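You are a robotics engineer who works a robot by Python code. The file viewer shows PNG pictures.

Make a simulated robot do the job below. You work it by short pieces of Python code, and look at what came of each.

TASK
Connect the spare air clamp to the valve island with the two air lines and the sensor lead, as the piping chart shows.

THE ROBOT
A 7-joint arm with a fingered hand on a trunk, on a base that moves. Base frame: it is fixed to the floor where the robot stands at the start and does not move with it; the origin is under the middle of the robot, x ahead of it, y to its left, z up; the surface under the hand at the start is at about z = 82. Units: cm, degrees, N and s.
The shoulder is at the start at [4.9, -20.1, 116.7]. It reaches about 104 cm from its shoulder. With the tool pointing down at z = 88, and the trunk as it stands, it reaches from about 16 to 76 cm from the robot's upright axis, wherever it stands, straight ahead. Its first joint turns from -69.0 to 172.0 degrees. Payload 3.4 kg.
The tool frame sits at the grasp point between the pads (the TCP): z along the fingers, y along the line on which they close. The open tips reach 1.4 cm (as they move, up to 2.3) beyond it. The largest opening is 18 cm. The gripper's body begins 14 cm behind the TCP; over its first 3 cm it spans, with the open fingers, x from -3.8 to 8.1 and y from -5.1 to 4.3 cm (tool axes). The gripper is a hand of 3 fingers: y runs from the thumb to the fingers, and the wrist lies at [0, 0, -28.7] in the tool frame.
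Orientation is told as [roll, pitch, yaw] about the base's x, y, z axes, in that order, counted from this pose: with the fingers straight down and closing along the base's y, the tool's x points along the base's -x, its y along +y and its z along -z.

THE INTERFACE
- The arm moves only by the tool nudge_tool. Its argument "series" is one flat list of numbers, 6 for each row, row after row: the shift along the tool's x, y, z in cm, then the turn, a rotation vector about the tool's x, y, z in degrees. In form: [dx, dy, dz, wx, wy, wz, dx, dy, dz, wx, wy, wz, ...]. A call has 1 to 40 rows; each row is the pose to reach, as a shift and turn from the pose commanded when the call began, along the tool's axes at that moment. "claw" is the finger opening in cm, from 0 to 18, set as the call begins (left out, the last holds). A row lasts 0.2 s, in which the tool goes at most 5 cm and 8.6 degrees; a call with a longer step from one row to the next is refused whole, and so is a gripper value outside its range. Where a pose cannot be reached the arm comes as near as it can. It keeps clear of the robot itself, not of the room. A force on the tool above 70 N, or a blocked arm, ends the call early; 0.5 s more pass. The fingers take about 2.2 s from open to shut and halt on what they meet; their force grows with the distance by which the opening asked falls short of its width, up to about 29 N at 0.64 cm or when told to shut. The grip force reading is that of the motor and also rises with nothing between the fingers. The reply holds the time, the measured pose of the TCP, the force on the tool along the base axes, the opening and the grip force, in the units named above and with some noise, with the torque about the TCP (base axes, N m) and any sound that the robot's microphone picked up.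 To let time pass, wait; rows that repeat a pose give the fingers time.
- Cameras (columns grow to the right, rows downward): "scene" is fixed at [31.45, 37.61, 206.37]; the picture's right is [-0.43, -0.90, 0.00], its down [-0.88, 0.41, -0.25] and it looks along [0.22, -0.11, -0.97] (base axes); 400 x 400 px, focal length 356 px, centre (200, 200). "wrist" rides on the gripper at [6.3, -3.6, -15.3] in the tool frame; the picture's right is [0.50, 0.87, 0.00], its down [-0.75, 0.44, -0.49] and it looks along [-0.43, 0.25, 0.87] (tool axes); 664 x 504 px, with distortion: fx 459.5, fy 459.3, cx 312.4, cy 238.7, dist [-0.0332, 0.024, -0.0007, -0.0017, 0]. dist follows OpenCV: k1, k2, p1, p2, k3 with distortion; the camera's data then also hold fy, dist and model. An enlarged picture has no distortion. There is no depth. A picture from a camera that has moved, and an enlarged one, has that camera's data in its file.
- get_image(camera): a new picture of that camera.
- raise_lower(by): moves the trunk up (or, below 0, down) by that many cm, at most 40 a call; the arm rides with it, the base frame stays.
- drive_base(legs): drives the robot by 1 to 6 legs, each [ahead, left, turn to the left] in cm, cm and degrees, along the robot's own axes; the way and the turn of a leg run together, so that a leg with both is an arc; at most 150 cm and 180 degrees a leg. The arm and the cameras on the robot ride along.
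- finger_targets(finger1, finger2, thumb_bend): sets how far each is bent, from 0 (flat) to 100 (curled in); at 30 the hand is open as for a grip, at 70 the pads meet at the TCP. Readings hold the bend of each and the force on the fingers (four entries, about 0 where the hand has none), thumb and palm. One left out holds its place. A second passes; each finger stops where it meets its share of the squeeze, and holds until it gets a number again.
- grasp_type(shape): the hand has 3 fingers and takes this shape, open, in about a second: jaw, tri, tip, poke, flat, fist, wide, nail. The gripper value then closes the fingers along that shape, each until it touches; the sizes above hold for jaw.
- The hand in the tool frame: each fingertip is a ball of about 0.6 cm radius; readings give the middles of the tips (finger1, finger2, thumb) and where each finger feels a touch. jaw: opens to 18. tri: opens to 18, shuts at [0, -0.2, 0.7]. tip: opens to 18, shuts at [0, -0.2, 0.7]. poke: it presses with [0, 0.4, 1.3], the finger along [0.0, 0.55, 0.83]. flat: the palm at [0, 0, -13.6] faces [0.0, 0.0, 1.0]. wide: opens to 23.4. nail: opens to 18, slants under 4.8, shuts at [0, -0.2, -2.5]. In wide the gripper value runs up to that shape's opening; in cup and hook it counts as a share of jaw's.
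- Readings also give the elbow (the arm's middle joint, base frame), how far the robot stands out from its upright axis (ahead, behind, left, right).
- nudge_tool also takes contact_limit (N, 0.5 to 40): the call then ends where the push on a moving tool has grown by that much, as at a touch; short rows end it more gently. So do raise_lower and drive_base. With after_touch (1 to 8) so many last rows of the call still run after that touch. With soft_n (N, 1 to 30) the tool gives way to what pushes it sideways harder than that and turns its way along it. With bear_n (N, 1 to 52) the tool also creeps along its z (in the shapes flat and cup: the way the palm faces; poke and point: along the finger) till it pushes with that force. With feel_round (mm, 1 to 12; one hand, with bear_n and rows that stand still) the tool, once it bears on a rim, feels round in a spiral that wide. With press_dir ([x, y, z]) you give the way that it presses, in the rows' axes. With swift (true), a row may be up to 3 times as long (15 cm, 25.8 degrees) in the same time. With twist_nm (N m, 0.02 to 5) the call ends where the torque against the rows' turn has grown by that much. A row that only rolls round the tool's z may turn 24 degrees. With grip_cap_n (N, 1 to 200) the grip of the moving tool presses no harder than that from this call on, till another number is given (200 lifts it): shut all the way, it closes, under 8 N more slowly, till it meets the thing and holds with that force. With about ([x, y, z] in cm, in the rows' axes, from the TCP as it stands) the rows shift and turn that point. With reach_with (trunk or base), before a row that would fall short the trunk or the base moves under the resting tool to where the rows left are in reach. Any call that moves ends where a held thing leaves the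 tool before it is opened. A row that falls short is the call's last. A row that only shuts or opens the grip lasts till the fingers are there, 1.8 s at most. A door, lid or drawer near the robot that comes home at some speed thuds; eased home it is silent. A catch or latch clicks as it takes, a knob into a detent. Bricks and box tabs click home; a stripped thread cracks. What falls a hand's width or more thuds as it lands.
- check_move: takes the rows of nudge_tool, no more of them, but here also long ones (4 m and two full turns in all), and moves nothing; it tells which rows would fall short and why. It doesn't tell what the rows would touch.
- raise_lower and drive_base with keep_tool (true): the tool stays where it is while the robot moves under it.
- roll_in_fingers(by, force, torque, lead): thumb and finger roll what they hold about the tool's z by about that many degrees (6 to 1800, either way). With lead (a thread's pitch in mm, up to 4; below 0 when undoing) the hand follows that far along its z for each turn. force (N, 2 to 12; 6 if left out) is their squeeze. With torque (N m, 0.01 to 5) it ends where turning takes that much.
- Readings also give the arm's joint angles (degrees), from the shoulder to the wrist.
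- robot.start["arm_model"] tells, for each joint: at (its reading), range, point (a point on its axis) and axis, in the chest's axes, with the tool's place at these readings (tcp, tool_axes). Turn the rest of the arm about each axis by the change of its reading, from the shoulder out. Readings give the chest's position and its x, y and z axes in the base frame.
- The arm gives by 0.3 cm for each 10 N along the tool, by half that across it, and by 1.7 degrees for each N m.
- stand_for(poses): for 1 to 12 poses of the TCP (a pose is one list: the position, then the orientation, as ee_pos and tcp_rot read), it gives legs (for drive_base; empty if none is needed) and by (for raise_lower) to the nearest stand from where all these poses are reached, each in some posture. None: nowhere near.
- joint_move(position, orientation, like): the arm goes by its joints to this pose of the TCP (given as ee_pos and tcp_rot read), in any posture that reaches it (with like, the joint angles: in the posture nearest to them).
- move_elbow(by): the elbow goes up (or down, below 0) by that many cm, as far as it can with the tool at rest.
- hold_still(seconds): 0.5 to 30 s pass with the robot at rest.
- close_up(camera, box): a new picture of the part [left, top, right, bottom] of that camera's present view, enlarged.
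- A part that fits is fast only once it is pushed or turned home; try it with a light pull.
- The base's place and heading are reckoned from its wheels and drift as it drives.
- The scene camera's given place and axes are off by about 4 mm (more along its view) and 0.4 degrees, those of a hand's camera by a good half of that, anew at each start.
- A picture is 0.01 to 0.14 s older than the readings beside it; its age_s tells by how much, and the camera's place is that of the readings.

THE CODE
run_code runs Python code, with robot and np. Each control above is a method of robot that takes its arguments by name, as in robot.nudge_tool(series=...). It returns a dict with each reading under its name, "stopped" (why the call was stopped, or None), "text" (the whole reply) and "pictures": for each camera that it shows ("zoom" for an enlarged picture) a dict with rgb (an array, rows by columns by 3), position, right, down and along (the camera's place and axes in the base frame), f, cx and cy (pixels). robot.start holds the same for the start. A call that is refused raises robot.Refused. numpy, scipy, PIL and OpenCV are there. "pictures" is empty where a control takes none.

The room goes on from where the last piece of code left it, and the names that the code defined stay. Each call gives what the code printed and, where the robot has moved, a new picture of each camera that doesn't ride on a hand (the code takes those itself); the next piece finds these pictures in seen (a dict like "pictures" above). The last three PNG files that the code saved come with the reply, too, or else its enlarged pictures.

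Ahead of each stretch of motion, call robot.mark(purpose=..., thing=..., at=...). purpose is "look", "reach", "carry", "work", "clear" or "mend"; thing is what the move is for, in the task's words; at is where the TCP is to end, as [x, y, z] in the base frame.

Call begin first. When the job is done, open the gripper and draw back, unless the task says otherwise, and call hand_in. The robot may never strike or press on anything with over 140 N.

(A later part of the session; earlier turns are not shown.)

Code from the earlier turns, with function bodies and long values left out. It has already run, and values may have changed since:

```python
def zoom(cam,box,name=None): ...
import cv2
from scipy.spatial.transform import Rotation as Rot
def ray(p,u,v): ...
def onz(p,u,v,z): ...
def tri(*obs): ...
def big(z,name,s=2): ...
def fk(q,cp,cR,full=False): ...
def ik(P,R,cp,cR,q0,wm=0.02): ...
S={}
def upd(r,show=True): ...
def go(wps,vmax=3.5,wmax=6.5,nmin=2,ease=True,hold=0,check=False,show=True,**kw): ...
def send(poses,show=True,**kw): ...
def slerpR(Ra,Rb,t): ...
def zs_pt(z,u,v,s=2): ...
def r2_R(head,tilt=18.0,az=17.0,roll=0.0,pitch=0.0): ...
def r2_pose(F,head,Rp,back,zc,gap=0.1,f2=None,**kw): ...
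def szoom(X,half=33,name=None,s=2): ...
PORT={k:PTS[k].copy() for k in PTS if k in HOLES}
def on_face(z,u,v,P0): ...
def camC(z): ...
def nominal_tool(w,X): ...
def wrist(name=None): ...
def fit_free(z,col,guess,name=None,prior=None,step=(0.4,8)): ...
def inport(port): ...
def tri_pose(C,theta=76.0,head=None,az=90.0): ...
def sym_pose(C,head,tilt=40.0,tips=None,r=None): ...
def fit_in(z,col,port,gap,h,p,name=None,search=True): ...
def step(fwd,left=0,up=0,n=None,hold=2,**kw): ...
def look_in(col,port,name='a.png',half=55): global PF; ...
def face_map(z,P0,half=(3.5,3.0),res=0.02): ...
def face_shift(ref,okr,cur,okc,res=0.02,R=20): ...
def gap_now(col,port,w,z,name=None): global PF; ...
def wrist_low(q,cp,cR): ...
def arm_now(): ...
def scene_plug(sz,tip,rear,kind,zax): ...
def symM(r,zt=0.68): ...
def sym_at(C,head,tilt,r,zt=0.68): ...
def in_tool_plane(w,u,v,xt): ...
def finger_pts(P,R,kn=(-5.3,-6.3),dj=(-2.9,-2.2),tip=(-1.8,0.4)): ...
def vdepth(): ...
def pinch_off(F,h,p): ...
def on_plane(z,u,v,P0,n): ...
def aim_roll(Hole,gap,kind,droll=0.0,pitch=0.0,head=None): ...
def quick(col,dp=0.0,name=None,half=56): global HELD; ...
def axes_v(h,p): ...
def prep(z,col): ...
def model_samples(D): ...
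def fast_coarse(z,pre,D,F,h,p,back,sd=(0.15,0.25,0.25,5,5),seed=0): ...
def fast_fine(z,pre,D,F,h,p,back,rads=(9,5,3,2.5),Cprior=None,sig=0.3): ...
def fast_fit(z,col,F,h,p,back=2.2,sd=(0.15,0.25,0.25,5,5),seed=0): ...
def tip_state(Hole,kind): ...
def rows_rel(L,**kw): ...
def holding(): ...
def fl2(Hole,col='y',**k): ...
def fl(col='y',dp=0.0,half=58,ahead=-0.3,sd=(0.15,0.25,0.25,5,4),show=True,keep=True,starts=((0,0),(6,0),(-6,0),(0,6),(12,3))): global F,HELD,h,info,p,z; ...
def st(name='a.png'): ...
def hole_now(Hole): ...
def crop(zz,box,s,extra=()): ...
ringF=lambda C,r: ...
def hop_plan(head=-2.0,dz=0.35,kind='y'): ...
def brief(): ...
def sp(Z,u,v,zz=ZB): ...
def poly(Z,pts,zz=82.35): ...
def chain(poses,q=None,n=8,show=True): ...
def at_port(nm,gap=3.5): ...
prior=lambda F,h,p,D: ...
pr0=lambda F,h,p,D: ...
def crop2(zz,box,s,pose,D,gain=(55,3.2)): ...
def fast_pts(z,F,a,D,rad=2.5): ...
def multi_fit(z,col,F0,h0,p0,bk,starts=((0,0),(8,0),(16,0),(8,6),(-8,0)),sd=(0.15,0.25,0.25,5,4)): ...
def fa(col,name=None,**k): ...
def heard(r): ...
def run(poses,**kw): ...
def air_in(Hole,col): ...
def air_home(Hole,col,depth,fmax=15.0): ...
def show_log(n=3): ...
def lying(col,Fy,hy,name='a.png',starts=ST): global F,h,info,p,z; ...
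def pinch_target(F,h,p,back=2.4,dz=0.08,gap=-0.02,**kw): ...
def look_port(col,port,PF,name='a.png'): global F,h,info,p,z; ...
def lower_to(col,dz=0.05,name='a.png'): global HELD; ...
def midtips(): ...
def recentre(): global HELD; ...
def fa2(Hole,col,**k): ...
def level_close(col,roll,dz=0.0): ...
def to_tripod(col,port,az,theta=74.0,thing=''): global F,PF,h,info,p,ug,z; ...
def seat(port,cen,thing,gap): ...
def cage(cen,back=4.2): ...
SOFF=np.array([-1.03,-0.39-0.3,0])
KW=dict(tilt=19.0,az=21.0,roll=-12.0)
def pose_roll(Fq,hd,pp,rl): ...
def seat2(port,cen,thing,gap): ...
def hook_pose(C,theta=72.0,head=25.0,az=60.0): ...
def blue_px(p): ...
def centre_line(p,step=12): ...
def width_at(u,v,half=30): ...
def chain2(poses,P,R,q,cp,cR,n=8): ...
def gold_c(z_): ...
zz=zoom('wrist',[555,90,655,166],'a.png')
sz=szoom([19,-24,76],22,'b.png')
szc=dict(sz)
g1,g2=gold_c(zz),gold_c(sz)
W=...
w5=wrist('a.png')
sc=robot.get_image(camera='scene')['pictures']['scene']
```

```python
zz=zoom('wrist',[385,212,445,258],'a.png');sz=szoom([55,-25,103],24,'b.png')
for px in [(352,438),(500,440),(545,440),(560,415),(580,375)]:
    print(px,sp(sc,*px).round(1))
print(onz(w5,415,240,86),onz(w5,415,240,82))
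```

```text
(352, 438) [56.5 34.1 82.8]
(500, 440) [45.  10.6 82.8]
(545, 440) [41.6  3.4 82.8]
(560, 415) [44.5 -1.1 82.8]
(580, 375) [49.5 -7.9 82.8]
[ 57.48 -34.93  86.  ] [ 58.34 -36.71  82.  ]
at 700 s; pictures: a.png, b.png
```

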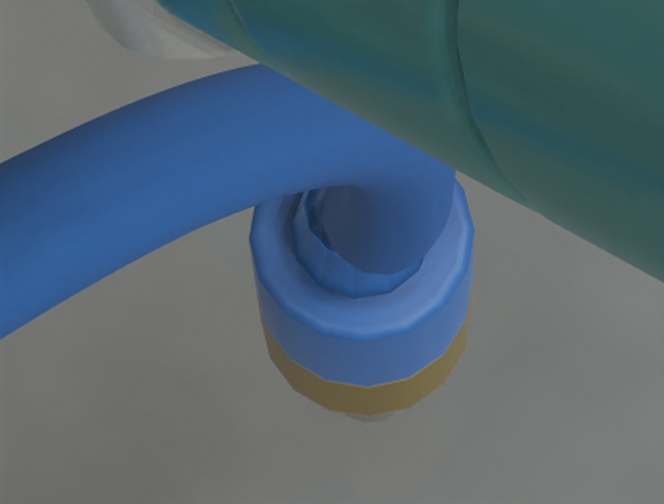

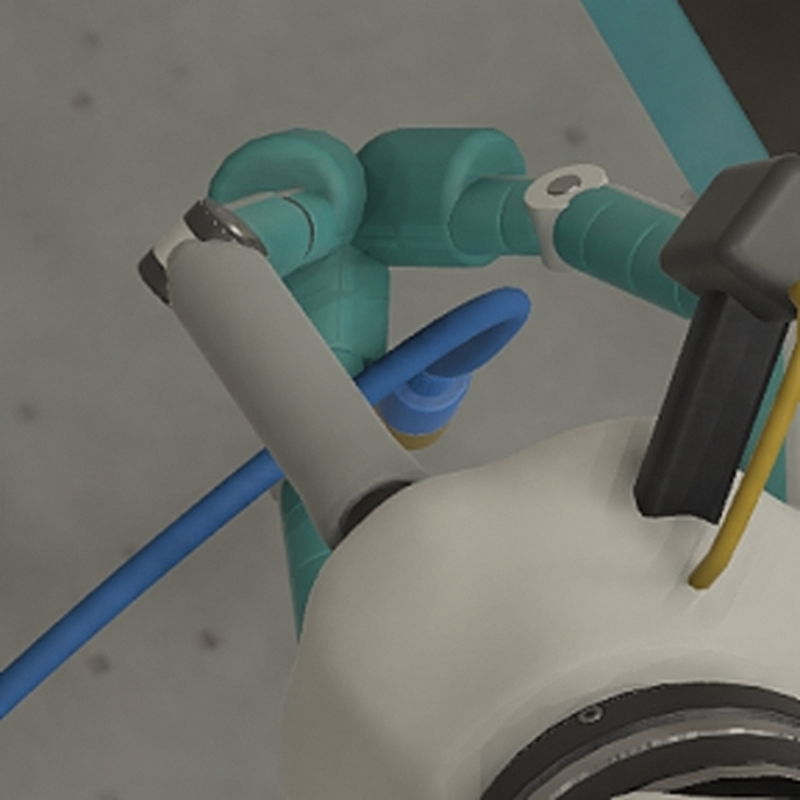

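```python
o,d=ray(zz,362,238);print('plug rear',o+d*1.58*zz['f']/222)
L=[hook_pose([60.5,-18,108.5],52,-32,156),hook_pose([51,-20,102],45,-28,168),hook_pose([43.5,-23,95.5],37,-24,182),hook_pose([39.5,-26,90],29,-22,194),hook_pose([38.5,-27,86.5],24,-20,200)]
q=chain(L)
r=go(L,vmax=1.5,wmax=3.5,check=True)
```

```text
plug rear [ 55.7  -31.08  95.75]
[ 60. -18. 109.] [ -25.  121.  -21.  100.   14.  -24. -119.] 0.0 elbow [ 12.  -4. 148.] (np.float64(116.7), array([ 36.,  -7., 122.]))
[ 51. -20. 102.] [-17. 121. -40.  97. -24. -10. -98.] 0.0 elbow [  8.  -4. 149.] (np.float64(116.2), array([ 28., -15., 121.]))
[ 43. -23.  96.] [ 25. 105. -64.  85. -72.  17. -89.] 0.0 elbow [ -1.  -8. 139.] (np.float64(114.7), array([ 25., -22., 119.]))
[ 39. -26.  91.] [  38.  100.  -80.   75.  -58.   24. -122.] 0.0 elbow [ -1.  -8. 135.] (np.float64(110.0), array([ 22., -26., 115.]))
[ 38. -27.  87.] [  32.   95.  -76.   68.  -52.   29. -136.] 0.0 elbow [  1.  -8. 133.] (np.float64(107.4), array([ 23., -28., 112.]))
29 every row is in reach
fingertips at the last pose, as now bent (base frame): [[38.7, -27.3, 86.7], [38.0, -27.3, 86.3], [38.4, -26.7, 86.5]]
at 700 s; pictures: scene
```

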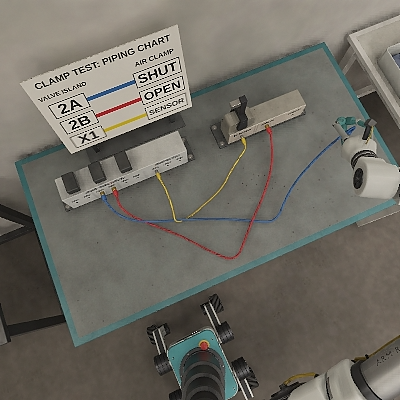

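```python
szc=dict(sz);szc['position']=np.array(sz['position'])+SOFF
print(tri((zz,362,238),(szc,*zs_pt(sz,428,386))),zz['f'],w5['position'])
# cable near the hook
for (u,v) in [(320,283),(370,243),(250,345),(180,430)]:
    best=None
    for s_ in np.linspace(0,1,200):
        uu,vv=np.array([0,697.])*(1-s_)+np.array([505,297.])*s_
        X,e=tri((w5,u,v),(szc,*zs_pt(sz,uu,vv)))
        if best is None or e[0]<best[1]: best=(X,e[0],s_)
    print((u,v),best[0].round(1),best[1:])
```

```text
(array([ 56.14, -31.8 ,  94.19]), [0.08, 0.08]) 5023.7 [ 48.51 -16.44 127.57]
(320, 283) [ 52.1 -19.4 112.3] (0.0, np.float64(0.7135678391959799))
(370, 243) [ 53.  -22.3 110.7] (0.0, np.float64(0.8743718592964824))
(250, 345) [ 51.4 -16.3 112.8] (0.0, np.float64(0.4723618090452261))
(180, 430) [ 50.7 -12.7 109.4] (0.12, np.float64(0.0))
at 700 s; pictures: none, as the robot has not moved
```

```python
L=[hook_pose([60,-17.5,106],51,-31,157),hook_pose([52,-19,100.5],45,-28,168),hook_pose([44,-22,95],37,-24,182),hook_pose([39.5,-25,90],29,-22,194),hook_pose([38.5,-26.5,86.5],24,-20,200)]
robot.mark(purpose='mend',thing='blue air line (free end laid on the bench)',at=[float(x) for x in L[4][0]])
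r=go(L[:3],vmax=1.4,wmax=3.5)
w5=wrist('a.png');sz=szoom([50,-20,84],70,'b.png')
```

```text
t 705.6 P [43.42, -21.69, 95.56] rot [1.1, 36.7, 158.5] F [0.1, 0.0, -0.4] T [0.01, -0.01, -0.01] open 0.0 gf 13.0 stopped None
   tips [[0.53, 0.38, 0.61], [-0.4, 0.42, 0.78], [0.05, -0.2, 0.72]] bend [70.0, 70.0, 70.0] ff [0.0, 0.0, 0.0, 0.0, 0.1, 0.0] q [7.5, 108.2, -54.9, 88.0, -62.0, 9.4, -92.6]
at 706 s; pictures: scene, a.png, b.png
```

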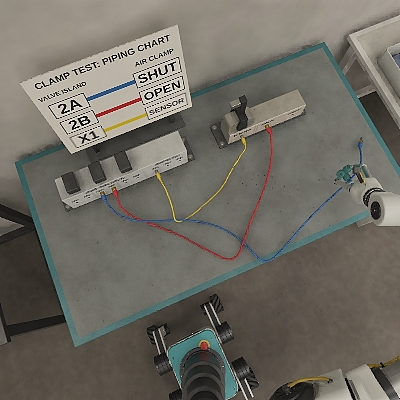

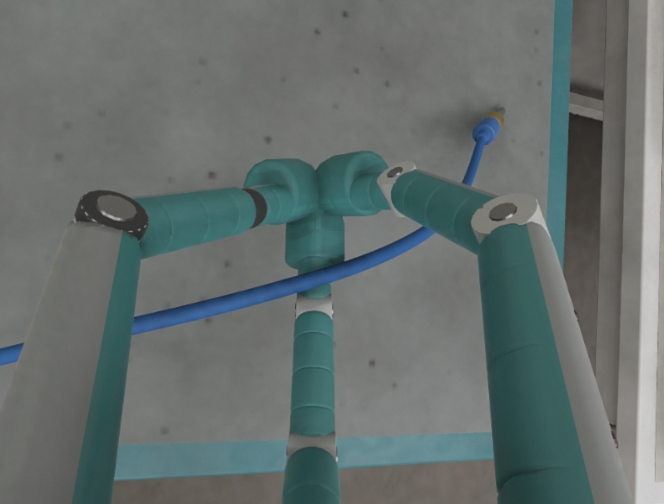

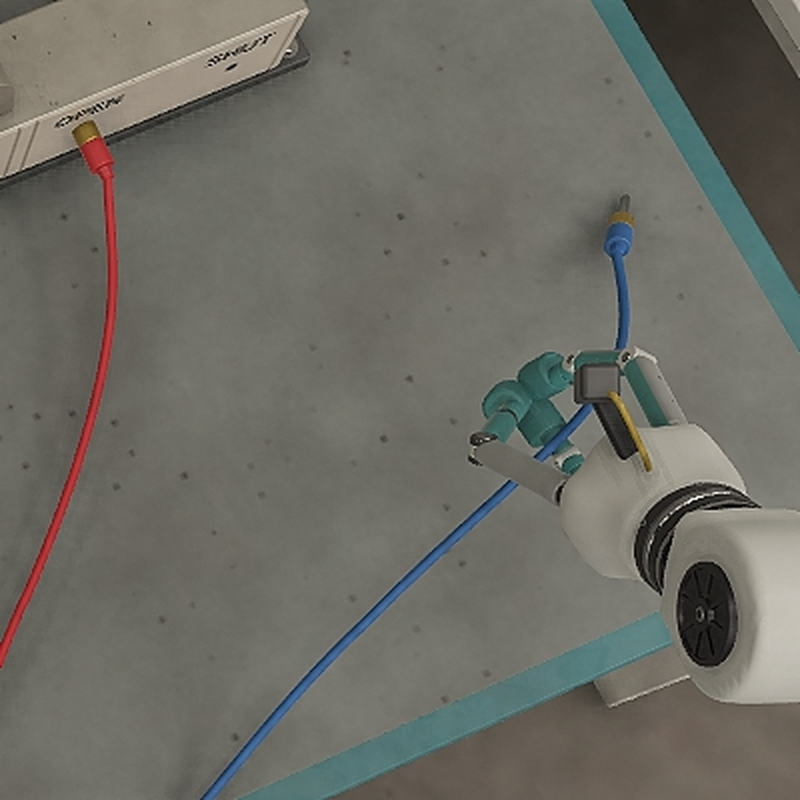

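```python
sc=robot.get_image(camera='scene')['pictures']['scene']; big(sc,'sc.png',2)
szc=dict(sz);szc['position']=np.array(sz['position'])+SOFF
print('tip',tri((w5,502,110),(szc,*zs_pt(sz,626,197))),'rear',tri((w5,481,137),(szc,*zs_pt(sz,618,250))))
print('right edge',sp(sz,625,0,82.05),sp(sz,800,290,82.05),'front edge',sp(sz,380,800,82.05),sp(sz,660,665,82.05))
print('cable',[sp(sz,*p_).round(1) for p_ in [(207,797),(280,715)]])
print([sp(sc,*p_).round(1) for p_ in [(380,440),(440,460),(490,495),(525,520),(550,510)]])
print('clamp plate corner',sp(sz,310,60,82.5),'SHUT',sp(sz,231,67,87.83))
```

```text
tip (array([ 55.63, -43.18,  80.36]), [0.07, 0.07]) rear (array([ 52.22, -39.42,  82.44]), [0.05, 0.05])
right edge [ 67.64 -49.73  82.05] [ 44.79 -48.96  82.05] front edge [27.53 -7.49 82.05] [ 27.41 -27.45  82.05]
cable [array([32.2,  2.2, 82.8]), array([34.7, -4.3, 82.8])]
[array([54.1, 29.8, 82.8]), array([46.3, 21.8, 82.8]), array([37.1, 16.6, 82.8]), array([30.8, 13.1, 82.8]), array([30.4,  8.4, 82.8])]
clamp plate corner [ 72.69 -27.98  82.5 ] SHUT [ 72.6  -20.37  87.83]
at 706 s; pictures: sc.png
```

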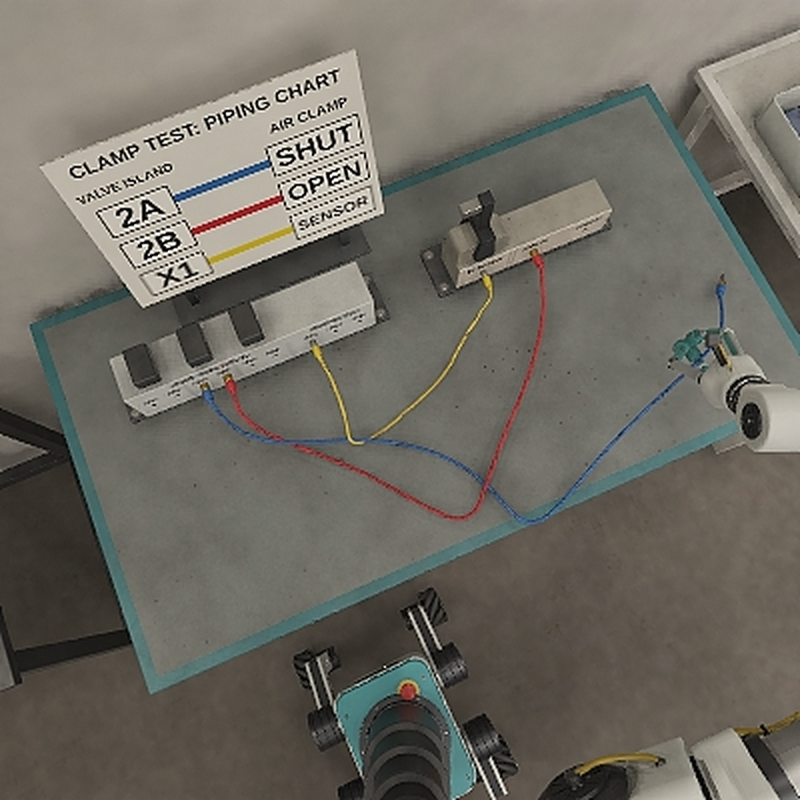

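```python
L=[hook_pose([45,-18,91],29,-24,183),hook_pose([46.5,-15.5,87],22,-24,184)]
robot.mark(purpose='mend',thing='blue air line (free end laid on the bench)',at=[float(x) for x in L[1][0]])
r=go(L,vmax=1.3,wmax=3.5)
w5=wrist('a.png');sz=szoom([50,-20,84],70,'b.png')
```

```text
t 708.9 P [45.93, -15.54, 87.59] rot [2.0, 22.1, 159.9] F [0.1, -0.6, -0.1] T [0.03, 0.0, 0.0] open 0.0 gf 12.9 stopped None
   tips [[0.53, 0.38, 0.61], [-0.4, 0.42, 0.78], [0.05, -0.2, 0.72]] bend [70.0, 70.0, 70.0] ff [0.1, 0.0, 0.0, 0.1, 0.0, 0.0] q [-39.0, 106.1, -7.9, 80.3, -71.5, 24.9, -78.6]
at 709 s; pictures: scene, a.png, b.png
```

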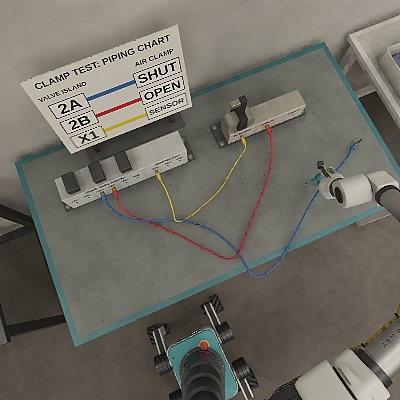

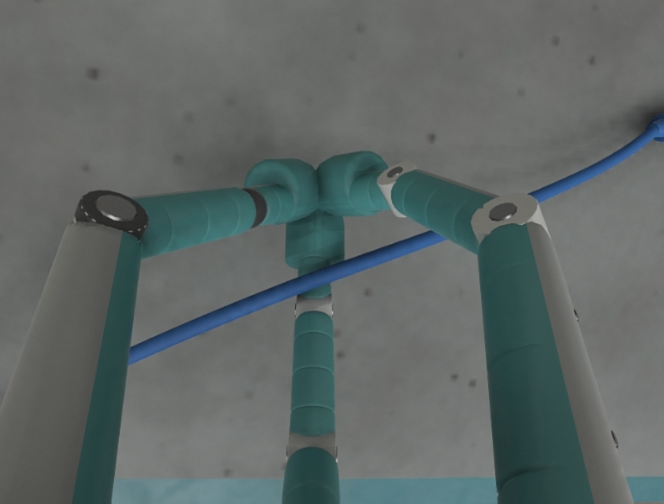

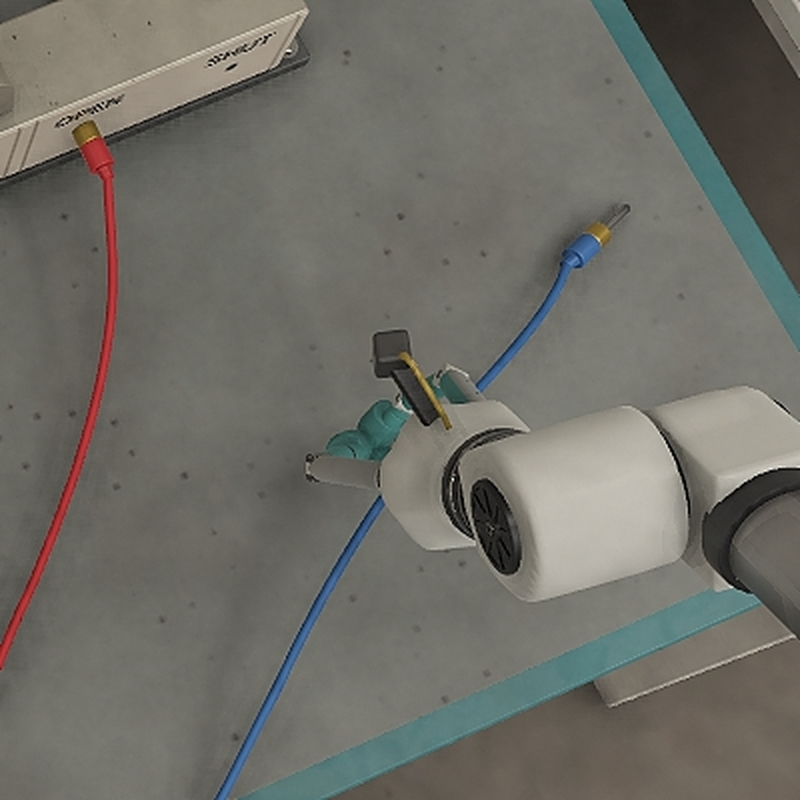

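```python
robot.mark(purpose='clear',thing='blue air line',at=[float(x) for x in S['P']])
r=send([(S['P'],S['R'])]*2,claw=10.0)
w5=wrist('a.png');sz=szoom([50,-20,84],70,'b.png')
```

```text
t 710.1 P [45.98, -15.55, 87.61] rot [2.0, 22.1, 159.9] F [0.5, -0.5, 0.2] T [0.02, -0.05, 0.03] open 9.95 gf 0.0 stopped None
   tips [[4.95, 2.76, 0.71], [-4.86, 2.81, 0.76], [0.02, -5.69, 0.7]] bend [48.0, 48.0, 48.0] ff [0.0, 0.0, 0.1, 0.0, 0.0, 0.1] q [-39.3, 106.1, -7.6, 80.2, -71.4, 24.9, -78.7]
at 710 s; pictures: scene, a.png, b.png
```

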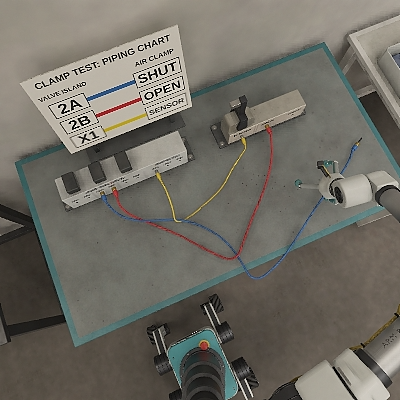

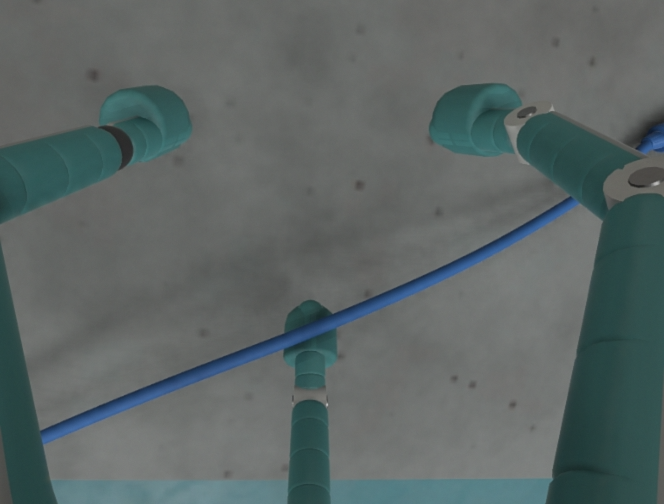

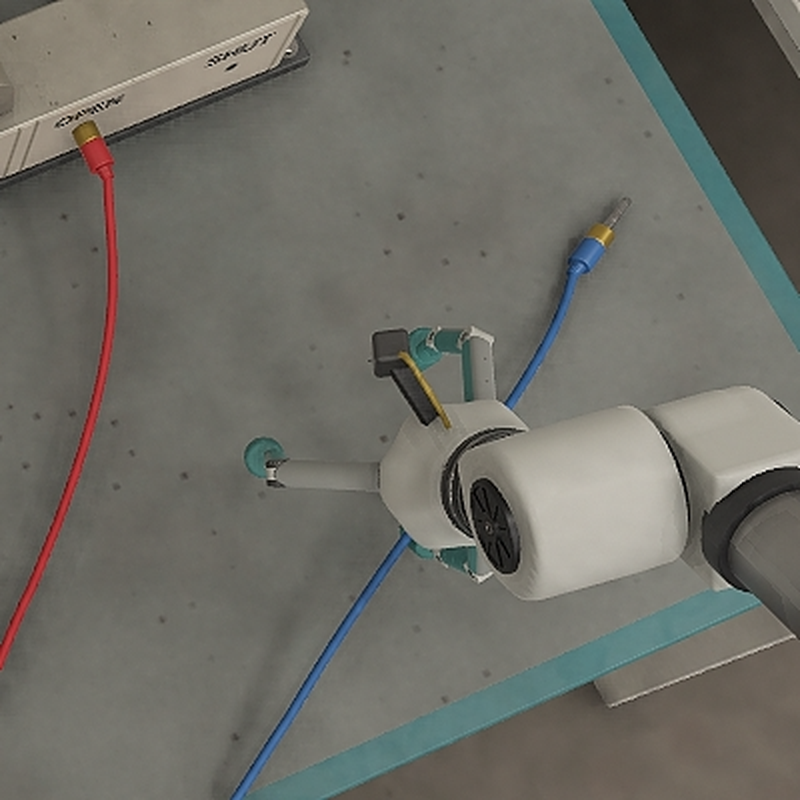

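```python
T=np.array(S['r']['fingertips']);C2=S['P']+S['R']@T[1];print(C2,S['r']["joints allow a turn about the tool's z of"])
R1=r2_R(-24,tilt=0,az=180);P1=C2+np.array([-1.8,-0.6,0.3])-R1@T[1]
print(P1,[ (P1+R1@t).round(1) for t in T])
robot.mark(purpose='clear',thing='blue air line',at=[float(x) for x in P1])
r=go([(P1,R1)],vmax=1.5,wmax=5,check=True)
if 'every row' in r['text']:
    r=go([(P1,R1)],vmax=1.5,wmax=5)
    w5=wrist('a.png');sz=szoom([50,-20,84],70,'b.png')
```

```text
[ 41.19 -16.76  85.14] [360.0, -90.0]
[ 44.98 -16.77  86.2 ] [array([ 48.4, -21.3,  85.5]), array([ 39.4, -17.4,  85.4]), array([ 47.3, -11.6,  85.5])]
7 every row is in reach
fingertips at the last pose, as now bent (base frame): [[48.3, -21.2, 85.6], [39.3, -17.3, 85.6], [47.2, -11.6, 85.6]]
t 712.1 P [45.02, -16.73, 86.32] rot [0.1, 0.0, 156.2] F [-0.1, 0.6, -0.6] T [0.02, -0.02, -0.01] open 9.99 gf 0.0 stopped None
   tips [[4.95, 2.76, 0.71], [-4.86, 2.81, 0.76], [0.02, -5.69, 0.7]] bend [48.0, 48.0, 48.0] ff [0.0, 0.1, 0.1, 0.1, 0.1, 0.0] q [-65.0, 120.4, -1.8, 59.7, -27.5, 46.2, -104.5]
at 712 s; pictures: scene, a.png, b.png
```

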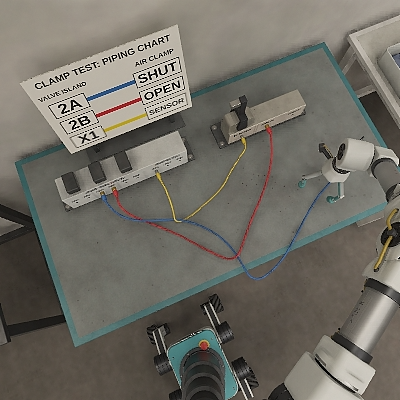

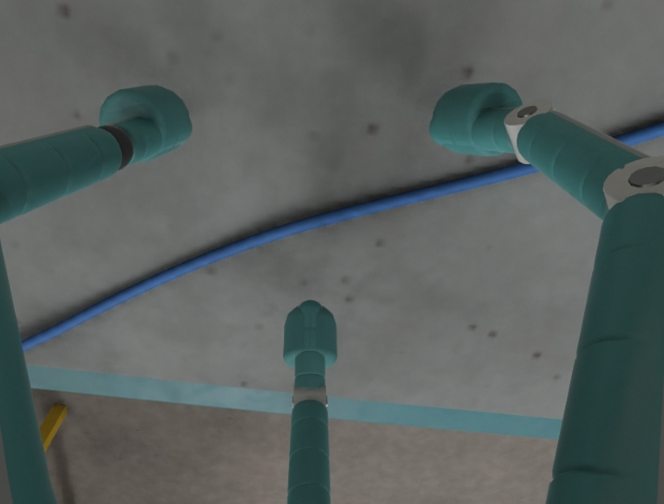

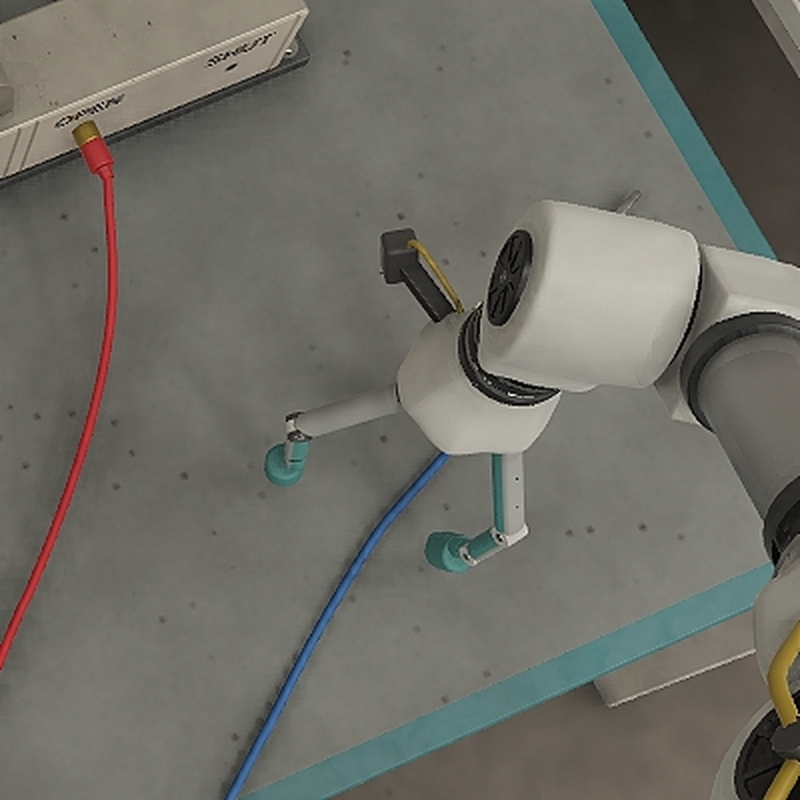

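```python
print(PORT,KW)
print('tip',sp(sz,637,192).round(1))
q0,cp,cR=arm_now()
Fy=np.array([54.2,-40.6,82.84]);hy=-62.
KW=dict(tilt=25,az=21,roll=1.0)
Pg,Rg=r2_pose(Fy,hy,0.79,2.35,82.9,gap=0.1,f2=(-0.78,0.46,0.8),**KW)
M1=[(S['P']+[0,1,4],r2_R(-24,tilt=3,az=165)),(np.array([46,-12,94.]),r2_R(-35,tilt=14,az=95))]
q=chain2(M1,S['P'],S['R'],q0,cp,cR)
for dy in (-27,):
    print('drive',dy);sh=np.array([0,dy,0.])
    Pi,Ri=r2_pose(np.array([67.,-20,87.8]),5,0.79,2.35,87.8,gap=0.1,f2=(-0.78,0.46,0.8),**KW)
    Pt,Rt=tri_pose(np.array([66.9,-19.8,87.8]),74,az=90)
    M2=[(Pg+[-1,1,6],r2_R(-50,tilt=20,az=50)),(Pg+[0,0,2.2],Rg),(Pg,Rg),(Pi,Ri),(Pt+[0,0,3],Rt),(Pt,Rt)]
    q_=chain2(M2,M1[-1][0]+sh,M1[-1][1],q,cp+sh,cR,n=14)
r=go(M1,vmax=2,wmax=7,check=True)
```

```text
{'1A': array([75.03, 62.44, 87.79]), '1B': array([74.88, 58.23, 87.79]), '2A': array([74.7, 53.4, 87.8]), '2B': array([74.54, 49.12, 87.8 ]), '3A': array([74.36, 44.37, 87.79]), '3B': array([74.21, 40.17, 87.8 ]), 'X1': array([73.95, 33.56, 87.85]), 'X2': array([73.79, 29.08, 87.85]), 'X3': array([73.62, 24.58, 87.84]), 'SENSOR': array([72.75,  0.6 , 87.83]), 'OPEN': array([72.38, -9.37, 87.87]), 'SHUT': array([ 71.98, -19.95,  87.83])} {'tilt': 19.0, 'az': 21.0, 'roll': -12.0}
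tip [ 55.1 -42.5  82.8]
[ 45. -16.  90.] [-54. 117.  -2.  65. -39.  46. -82.] 0.0 elbow [ 17.  -4. 140.] (np.float64(114.6), array([ 40., -21., 119.]))
[ 46. -12.  94.] [-34. 107.  -0.  82. -76.  46.  26.] 0.0 elbow [ 10.  -7. 140.] (np.float64(117.2), array([ 40., -15., 123.]))
drive -27
[ 52. -36.  89.] [-57. 124.   8.  78. -76.  33. 101.] 0.0 elbow [ 21. -29. 142.] (np.float64(111.2), array([ 47., -35., 118.]))
[ 53. -37.  86.] [-66. 132.   6.  74. -80.  29. 154.] 0.0 elbow [ 26. -25. 140.] (np.float64(106.1), array([ 50., -32., 114.]))
[ 53. -37.  83.] [-66. 138.  -4.  76. -69.  19. 151.] 1.43 elbow [ 28. -23. 141.] (np.float64(105.1), array([ 48., -33., 113.]))
[ 64. -20.  88.] [-66. 135.   7.  81. -21.  11.  40.] 0.0 elbow [ 27. -24. 141.] (np.float64(107.9), array([ 49., -27., 113.]))
[ 66. -20.  91.] [-66. 137.  -7.  97. -43. -53.   1.] 6.06 elbow [ 28. -24. 141.] (np.float64(102.7), array([ 38., -26., 107.]))
[ 66. -20.  88.] [-66. 137.  -7.  96. -44. -50.   1.] 8.34 elbow [ 27. -24. 141.] (np.float64(102.6), array([ 38., -27., 107.]))
16 every row is in reach
fingertips at the last pose, as now bent (base frame): [[41.2, -15.0, 92.9], [46.1, -6.5, 92.7], [50.8, -14.8, 94.8]]
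at 712 s; pictures: scene
```

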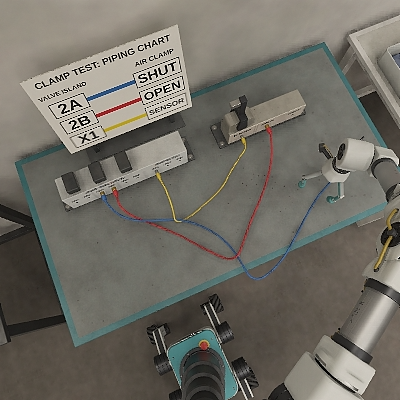

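```python
am=robot.start['arm_model'];print([j['range'] for j in am['joints']] if 'joints' in am else am)
print(S['r']['text'])
rng=np.random.default_rng(0)
def postures(P,R,cp,cR,n=40):
    out=[]
    for i in range(n):
        q=np.array([rng.uniform(-60,100),rng.uniform(20,140),rng.uniform(-120,40),rng.uniform(40,120),rng.uniform(-130,130),rng.uniform(-60,60),rng.uniform(-150,150)])
        for k in range(3): q,e=ik(P,R,cp,cR,q,wm=0.0)
        if e<0.1: out.append((fk(q,cp,cR,True)[2][3],q))
    out.sort(key=lambda t:t[0][2]);return out
sh=np.array([0,-27,0.])
for nm,(P_,R_) in dict(pinch=(Pg,Rg),ins=(Pi,Ri),seat=(Pt,Rt)).items():
    print(nm);o_=postures(P_,R_,cp+sh,cR)
    for el,q in o_[::max(1,len(o_)//9)]: print('  ',el.round(0),q.round(0),wrist_low(q,cp+sh,cR)[0])
```

```text
{'at': [123.78, 0.16, -62.82, 87.53, 120.07, -115.11, 11.15], 'range': [[-66.0, 170.0], [-23.0, 147.0], [-147.0, 147.0], [2.0, 144.0], [-164.0, 164.0], [-115.0, 115.0], [-172.0, 172.0]], 'point': [[1.6, -12.45, 0.05], [1.6, -19.94, 0.06], [11.18, -19.96, 6.51], [32.7, -17.16, 22.78], [32.93, -7.18, 29.09], [34.17, 15.58, 39.48], [34.73, 15.57, 34.01]], 'axis': [[-0.0001, -1.0, 0.0014], [0.5588, -0.0012, -0.8293], [0.8293, -0.0021, 0.5588], [-0.4982, -0.4557, 0.7377], [-0.2171, 0.8892, 0.4027], [0.9761, 0.1932, 0.0994], [0.1017, -0.0019, -0.9948]], 'slides': [False, False, False, False, False, False, False], 'tcp': [37.09, 15.52, 10.91], 'tool_axes': [[-0.9948, 0.0001, -0.1017], [0.0003, 1.0, -0.0018], [0.1017, -0.0019, -0.9948]]}
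time_s: 712.1
ee_pos: [45.02, -16.73, 86.32]
tcp_rot: [0.1, 0.0, 156.2]
ft_force: [-0.1, 0.6, -0.6]
ft_torque: [0.02, -0.02, -0.01]
opening: 9.99
gripper_force: 0.0
shape: jaw
bend: [48.0, 48.0, 48.0]
finger forces: [0.0, 0.1, 0.1, 0.1, 0.1, 0.0]
fingertips: [[4.95, 2.76, 0.71], [-4.86, 2.81, 0.76], [0.02, -5.69, 0.7]]
joint angles: [-65.0, 120.4, -1.8, 59.7, -27.5, 46.2, -104.5]
elbow: [19.71, -2.58, 137.96]
joints allow a turn about the tool's z of: [300.0, -60.0]
trunk travel left (down, up): [-43.4, 10.9]
robot x, y, heading: [-1.11, 50.72, -0.2]
stands out: [56.2, 26.2, 25.7, 78.4]
chest position: [-0.5, 50.08, 132.83]
chest axes: [[0.9999, -0.007, -0.009], [0.007, 1.0, 0.0068], [0.009, -0.0069, 0.9999]]
pinch
   [ 20.  -6. 100.] [ 26.  11.  24.  80. -14. -87. -78.] 103.0
   [ 12. -22. 106.] [  16.   41.    9.   80. -161.   85.  115.] 104.2
   [ 11. -28. 112.] [ 20.  57. -31.  90.  34. -78. -29.] 101.2
   [ 11. -30. 115.] [ 25.  62. -41.  91.  38. -74. -24.] 101.1
   [ 12. -31. 117.] [ 29.  64. -48.  91.  40. -72. -21.] 101.1
   [ 12. -31. 118.] [ 32.  66. -53.  91.  42. -71. -20.] 101.1
   [ 12. -31. 119.] [ 35.  67. -58.  91.  43. -69. -18.] 101.1
   [ 13. -32. 121.] [ 42.  69. -67.  92.  45. -67. -16.] 101.1
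   [ 14. -32. 124.] [ 56.  71. -86.  92.  48. -63. -11.] 101.1
   [ 22. -29. 134.] [ 102.   60. -146.   72.  -99.   42.  155.] 103.9
ins
   [ 28.   6. 106.] [ 43.  -8.  60.  89. 162.  94.   5.] 106.3
   [ 16. -28. 115.] [ 34.  57. -42.  95.  54. -66. -88.] 108.6
   [ 16. -29. 117.] [ 38.  59. -48.  95.  56. -63. -86.] 108.4
   [ 16. -29. 119.] [ 43.  62. -57.  95.  58. -60. -84.] 108.3
   [ 16. -30. 119.] [ 45.  62. -59.  95.  59. -59. -83.] 108.2
   [ 18. -30. 121.] [  52.   62.  -60.   74. -106.   55.   73.] 110.1
   [ 19. -30. 124.] [  63.   64.  -78.   74. -100.   50.   74.] 110.0
   [ 19. -30. 125.] [ 67.  64. -84.  74. -97.  48.  75.] 110.0
   [ 19. -31. 127.] [  76.   66. -102.   96.   66.  -45.  -74.] 107.7
   [ 26. -25. 141.] [-66. 132.  16.  96.  71. -14. -53.] 106.7
   [ 29. -22. 143.] [-64. 140.   1.  91.  29.   2.  -5.] 106.1
seat
   [ 5. -5. 95.] [  2.  11.  13.  96.  31. -28. 159.] 90.6
   [ 4. -8. 96.] [ -0.  17.   7.  95.  24. -23. 172.] 91.2
   [  3. -18. 101.] [  -1.   35.  -12.   84.  -37.   -8. -106.] 84.5
   [  4. -21. 103.] [  -1.   39.   -3.   81. -128.    7.  -13.] 89.5
   [  5. -24. 105.] [  2.  46. -21.  80. -72. -10. -59.] 84.8
   [  6. -26. 108.] [  5.  51. -30.  79. -74. -14. -50.] 85.2
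   [  8. -29. 112.] [ 15.  59. -48.  80. -71. -22. -41.] 86.0
   [  9. -29. 113.] [ 20.  61. -56.  80. -70. -25. -38.] 86.2
   [ 10. -30. 115.] [ 21.  63. -47.  96. 149.  28. 100.] 90.8
   [ 14. -31. 119.] [ 45.  65. -92.  80. -64. -36. -29.] 87.3
at 712 s; pictures: none, as the robot has not moved
```

```python
def chain3(poses,q,cp,cR,n=14):
    P,R=poses[0];q,e=ik(P,R,cp,cR,np.array(q,float),wm=0.02);print('  ',P.round(0),q.round(0),round(e,2))
    for P1,R1 in poses[1:]:
        mx=0
        for t in np.linspace(0,1,n+1)[1:]:
            qn,e=ik(P+(P1-P)*t,slerpR(R,R1,t),cp,cR,q,wm=0.02);mx=max(mx,np.abs(qn-q).max());q=qn
        P,R=P1,R1;pts=fk(q,cp,cR,True)[2]
        print('  ',P1.round(0),q.round(0),round(e,2),'maxstep %.0f'%mx,'elbow',pts[3].round(0),wrist_low(q,cp,cR)[0])
    return q
Pm,Rm=r2_pose(np.array([66.,-20,83.6]),8,0.79,2.35,83.6,gap=0.1,f2=(-0.78,0.46,0.8),**KW)
seq=[(Pg+[0,0,2.2],Rg),(Pg,Rg),(Pm,Rm),(Pi+[3,0,0],Ri),(Pt+[-0.8,0,3],Rt),(Pt,Rt),(Pt+[2,0,0],Rt)]
for dy in (-20,-28,-36):
    sh=np.array([0,dy,0.]);print('base y',50.7+dy)
    for q_ in ([29,64,-48,91,40,-72,-21],[80,62,-110,72,-99,42,160]):
        chain3(seq,q_,cp+sh,cR);print()
```

```text
base y 30.700000000000003
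   [ 53. -37.  86.] [ 36.  69. -55.  84.  48. -66. -28.] 0.0
   [ 53. -37.  83.] [ 40.  69. -63.  82.  49. -62. -26.] 0.0 maxstep 9 elbow [ 12. -25. 121.] 101.1
   [ 63. -20.  84.] [ 45.  64. -62.  85.  68. -50. -98.] 0.0 maxstep 6 elbow [ 15. -23. 120.] 105.1
   [ 67. -20.  88.] [ 53.  61. -65.  81.  69. -55. -96.] 0.0 maxstep 1 elbow [ 18. -22. 121.] 109.2
   [ 65. -20.  91.] [ 22.  69. -57.  77. -83. -21. -19.] 0.0 maxstep 20 elbow [  8. -25. 118.] 91.7
   [ 66. -20.  88.] [ 28.  66. -64.  71. -88. -23. -12.] 0.0 maxstep 1 elbow [ 10. -24. 117.] 89.7
   [ 68. -20.  88.] [ 32.  64. -67.  68. -90. -21.  -9.] 0.0 maxstep 0 elbow [ 12. -23. 117.] 90.1

   [ 53. -37.  86.] [  58.   71.  -73.   65. -116.   59.  133.] 0.0
   [ 53. -37.  83.] [  56.   69.  -73.   62. -117.   56.  133.] 0.0 maxstep 0 elbow [ 15. -25. 124.] 104.0
   [ 63. -20.  84.] [ 53.  64. -70.  62. -90.  46.  54.] 0.0 maxstep 7 elbow [ 17. -23. 122.] 104.6
   [ 67. -20.  88.] [ 62.  61. -73.  58. -91.  51.  57.] 0.0 maxstep 1 elbow [ 20. -22. 123.] 109.0
   [ 65. -20.  91.] [ -2.  43.  -5.  78. -68.   3. -69.] 0.0 maxstep 44 elbow [  3. -16. 104.] 87.5
   [ 66. -20.  88.] [  0.  34.   1.  72. -67.   9. -80.] 0.0 maxstep 3 elbow [  4. -11. 101.] 84.5
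   [ 68. -20.  88.] [  4.  34.  -1.  69. -67.   9. -81.] 0.0 maxstep 0 elbow [  6. -11. 101.] 84.5

base y 22.700000000000003
   [ 53. -37.  86.] [ 38.  69. -59.  95.  44. -72. -17.] 0.0
   [ 53. -37.  83.] [ 43.  69. -68.  93.  44. -68. -14.] 0.0 maxstep 10 elbow [ 13. -33. 121.] 101.1
   [ 63. -20.  84.] [ 44.  62. -64.  94.  58. -53. -85.] 0.0 maxstep 6 elbow [ 16. -30. 119.] 104.2
   [ 67. -20.  88.] [ 53.  59. -67.  90.  61. -58. -83.] 0.0 maxstep 1 elbow [ 19. -29. 120.] 108.3
   [ 65. -20.  91.] [ 13.  62. -48.  87. -61. -25. -51.] 0.0 maxstep 14 elbow [  7. -31. 113.] 88.2
   [ 66. -20.  88.] [ 15.  58. -49.  81. -69. -23. -44.] 0.0 maxstep 1 elbow [  8. -29. 112.] 85.7
   [ 68. -20.  88.] [ 17.  56. -48.  77. -69. -21. -45.] 0.0 maxstep 0 elbow [ 10. -28. 111.] 85.6

   [ 53. -37.  86.] [  63.   70.  -81.   77. -121.   63.  147.] 0.0
   [ 53. -37.  83.] [  50.   68.  -65.   75. -126.   65.  145.] 0.0 maxstep 15 elbow [ 15. -33. 123.] 103.9
   [ 63. -20.  84.] [  56.   62.  -74.   73. -100.   47.   70.] 0.0 maxstep 7 elbow [ 18. -31. 122.] 105.8
   [ 67. -20.  88.] [  64.   59.  -77.   68. -100.   51.   73.] 0.0 maxstep 1 elbow [ 21. -29. 123.] 110.1
   [ 65. -20.  91.] [  -2.   21.   17.   87. -120.   23.  -42.] 0.0 maxstep 31 elbow [  3. -12.  97.] 88.9
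   [ 66. -20.  88.] [  -1.   24.   10.   81. -110.   15.  -48.] 0.0 maxstep 1 elbow [  3. -14.  98.] 85.4
   [ 68. -20.  88.] [   2.   25.    7.   77. -110.   14.  -48.] 0.0 maxstep 0 elbow [  5. -14.  98.] 85.4

base y 14.700000000000003
   [ 53. -37.  86.] [ 41.  66. -65. 103.  41. -78.  -7.] 0.0
   [ 53. -37.  83.] [ 47.  66. -75. 101.  42. -74.  -4.] 0.0 maxstep 12 elbow [ 15. -40. 120.] 101.2
   [ 63. -20.  84.] [ 45.  57. -66. 100.  50. -57. -74.] 0.0 maxstep 6 elbow [ 18. -37. 117.] 103.5
   [ 67. -20.  88.] [ 54.  55. -70.  96.  54. -61. -73.] 0.0 maxstep 1 elbow [ 21. -36. 119.] 107.6
   [ 65. -20.  91.] [ 16.  56. -53.  94. -49. -35. -67.] 0.0 maxstep 10 elbow [  9. -36. 110.] 87.6
   [ 66. -20.  88.] [ 15.  52. -51.  88. -55. -32. -63.] 0.0 maxstep 0 elbow [  9. -35. 108.] 84.6
   [ 68. -20.  88.] [ 17.  50. -51.  84. -54. -30. -64.] 0.0 maxstep 0 elbow [ 10. -34. 108.] 84.6

   [ 53. -37.  86.] [  60.   67.  -77.   86. -127.   71.  157.] 0.0
   [ 53. -37.  83.] [  45.   64.  -58.   85. -133.   74.  154.] 0.0 maxstep 17 elbow [ 15. -39. 120.] 103.9
   [ 63. -20.  84.] [  59.   59.  -77.   80. -110.   49.   85.] 0.0 maxstep 7 elbow [ 21. -37. 121.] 105.5
   [ 67. -20.  88.] [  67.   55.  -80.   75. -107.   53.   87.] 0.0 maxstep 1 elbow [ 23. -36. 123.] 109.7
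   [ 65. -20.  91.] [  -1.    7.   20.   95. -135.   27.  -40.] 0.0 maxstep 51 elbow [  3. -12.  95.] 89.1
   [ 66. -20.  88.] [  -0.    8.   17.   88. -128.   22.  -46.] 0.0 maxstep 1 elbow [  3. -12.  95.] 85.5
   [ 68. -20.  88.] [   3.    9.   16.   85. -129.   21.  -46.] 0.0 maxstep 0 elbow [  5. -12.  95.] 85.5
at 712 s; pictures: none, as the robot has not moved
```

```python
DY=-21.0
Pl=S['P']+[0.5,1.5,8.5];ql,e=ik(Pl,S['R'],cp,cR,q0,wm=0.005);print(ql.round(0),e)
Pj=Pg+[-0.5,-DY+0.5,11];qj,e=ik(Pj,Rg,cp,cR,np.array([36,69,-55,84,48,-66,-28.]),wm=0.01);print(Pj,qj.round(0),e)
T=np.array(S['r']['fingertips'])
for t in np.linspace(0,1,11):
    q=ql+(qj-ql)*t;P_,R_,pts=fk(q,cp,cR,True)
    print(round(t,1),P_.round(0),'z axis',R_[:,2].round(2),'lowest tip',round(min((P_+R_@x)[2] for x in T),1),'elbow',pts[3].round(0),'wrist',pts[5].round(0))
```

```text
[-50. 118.  -0.  63. -43.  56. -95.] 4.103095253389654e-05
[ 52.88 -15.91  94.37] [ 51.  77. -65.  95.  54. -72. -25.] 0.0005016100753921746
0.0 [ 46. -15.  95.] z axis [-0. -0. -1.] lowest tip 93.9 elbow [ 17.  -4. 141.] wrist [ 46. -15. 123.]
0.1 [ 51. -17.  98.] z axis [ 0.3   0.02 -0.95] lowest tip 96.0 elbow [ 13.  -5. 142.] wrist [ 43. -18. 126.]
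0.2 [ 56. -20. 103.] z axis [ 0.56 -0.02 -0.83] lowest tip 99.5 elbow [ 10.  -7. 141.] wrist [ 40. -19. 127.]
0.3 [ 58. -24. 107.] z axis [ 0.72 -0.12 -0.68] lowest tip 103.6 elbow [  7.  -7. 140.] wrist [ 38. -21. 127.]
0.4 [ 59. -28. 110.] z axis [ 0.8  -0.25 -0.55] lowest tip 107.0 elbow [  5.  -8. 138.] wrist [ 36. -21. 126.]
0.5 [ 58. -32. 110.] z axis [ 0.78 -0.4  -0.48] lowest tip 106.4 elbow [  3.  -8. 136.] wrist [ 36. -21. 124.]
0.6 [ 57. -34. 108.] z axis [ 0.71 -0.51 -0.49] lowest tip 103.5 elbow [  3.  -8. 133.] wrist [ 36. -19. 122.]
0.7 [ 55. -33. 104.] z axis [ 0.6  -0.56 -0.57] lowest tip 99.5 elbow [  4.  -8. 131.] wrist [ 38. -17. 121.]
0.8 [ 54. -30. 100.] z axis [ 0.48 -0.55 -0.68] lowest tip 95.4 elbow [  5.  -8. 128.] wrist [ 40. -14. 120.]
0.9 [ 54. -24.  96.] z axis [ 0.35 -0.47 -0.81] lowest tip 92.4 elbow [  8.  -7. 127.] wrist [ 44. -10. 120.]
1.0 [ 53. -16.  94.] z axis [ 0.21 -0.37 -0.91] lowest tip 91.4 elbow [ 11.  -7. 126.] wrist [ 47.  -5. 120.]
at 712 s; pictures: none, as the robot has not moved
```

```python
robot.mark(purpose='clear',thing='blue air line',at=[float(x) for x in Pl])
r=go([(Pl,S['R'])],vmax=2.5,wmax=6,claw=4.0)
rpy=Rot.from_matrix(Rg@np.diag([-1,1,-1.])).as_euler('xyz',degrees=True)
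robot.mark(purpose='reach',thing='blue air line, free plug',at=[float(x) for x in Pj])
try:
    r=upd(robot.joint_move(position=[float(x) for x in Pj],orientation=[float(x) for x in rpy],like=[float(x) for x in qj]))
except robot.Refused as e: print('refused',e)
w5=wrist('a.png');sz=szoom([50,-25,84],60,'b.png')
```

```text
t 713.9 P [45.36, -15.1, 94.89] rot [0.1, 0.0, 156.2] F [0.0, 0.3, -0.2] T [-0.01, 0.01, -0.01] open 3.97 gf 0.1 stopped None
   tips [[2.29, 1.34, 0.74], [-2.3, 1.34, 0.67], [-0.03, -2.59, 0.64]] bend [61.0, 61.0, 61.0] ff [0.0, 0.0, 0.1, 0.0, 0.0, 0.1] q [-47.1, 122.6, -11.3, 66.8, -32.5, 51.0, -99.5]
t 718.4 P [52.88, -15.85, 94.47] rot [-8.3, -23.7, -39.5] F [-0.6, 0.5, 0.1] T [-0.02, -0.02, 0.01] open 4.01 gf 0.0 stopped None
   tips [[2.29, 1.34, 0.74], [-2.3, 1.34, 0.67], [0.02, -2.7, 0.71]] bend [61.0, 61.0, 61.0] ff [0.0, 0.0, 0.0, 0.0, 0.0, 0.0] q [48.9, 77.6, -63.0, 96.1, 54.1, -72.8, -24.9]
at 718 s; pictures: scene, a.png, b.png
```

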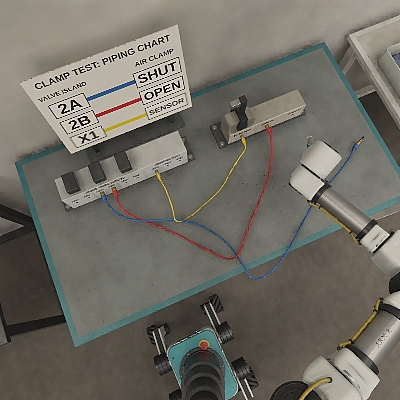

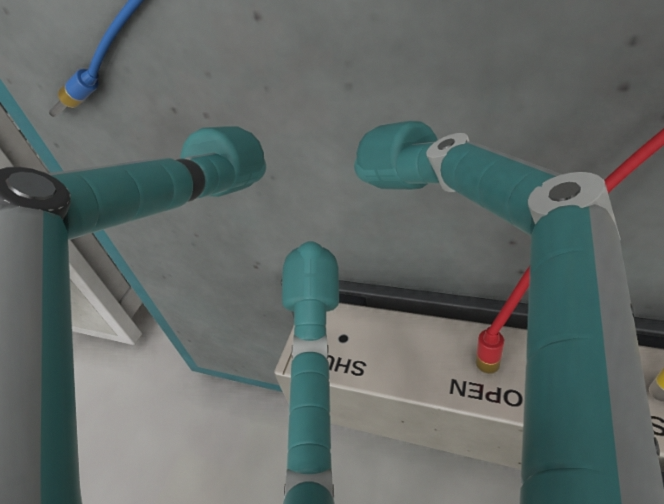

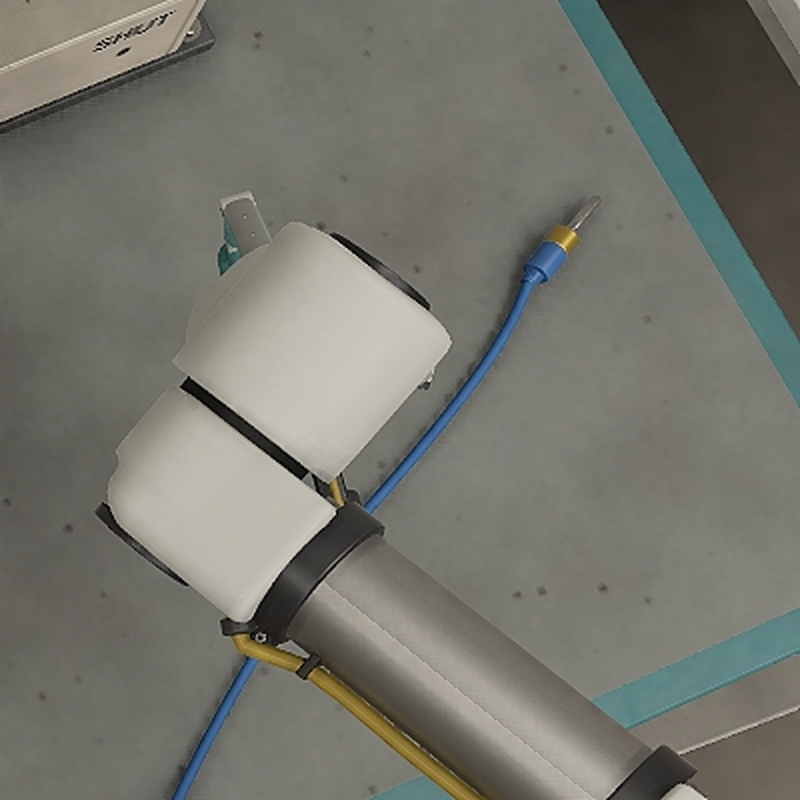

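```python
Fs,Rs_,Ts=sp(sz,572,231),sp(sz,535,276),sp(sz,599,198);print(Fs,Rs_,Ts)
hy=float(np.degrees(np.arctan2(*(Ts-Rs_)[[1,0]])));print(hy)
Fy,hy,ok=lying('b',np.array([Fs[0],Fs[1],82.84]),hy,'a.png')
print('SHUT from wrist',on_face(w5,343,339,PORT['SHUT']) if 'on_face' in globals() else None)
```

```text
[ 53.93 -40.17  82.85] [ 52.49 -36.88  82.85] [ 54.99 -42.6   82.85]
-66.37570905532213
lying [ 53.16 -39.65  82.67] -66.4 2.4 {'n': 107, 'med': 0.19, 'inl': 103, 'tries': [31, 103]} tips [-19.7   11.41  12.68 -19.99   6.78  12.26]
SHUT from wrist [ 71.96 -20.42  87.78]
at 718 s; pictures: a.png
```

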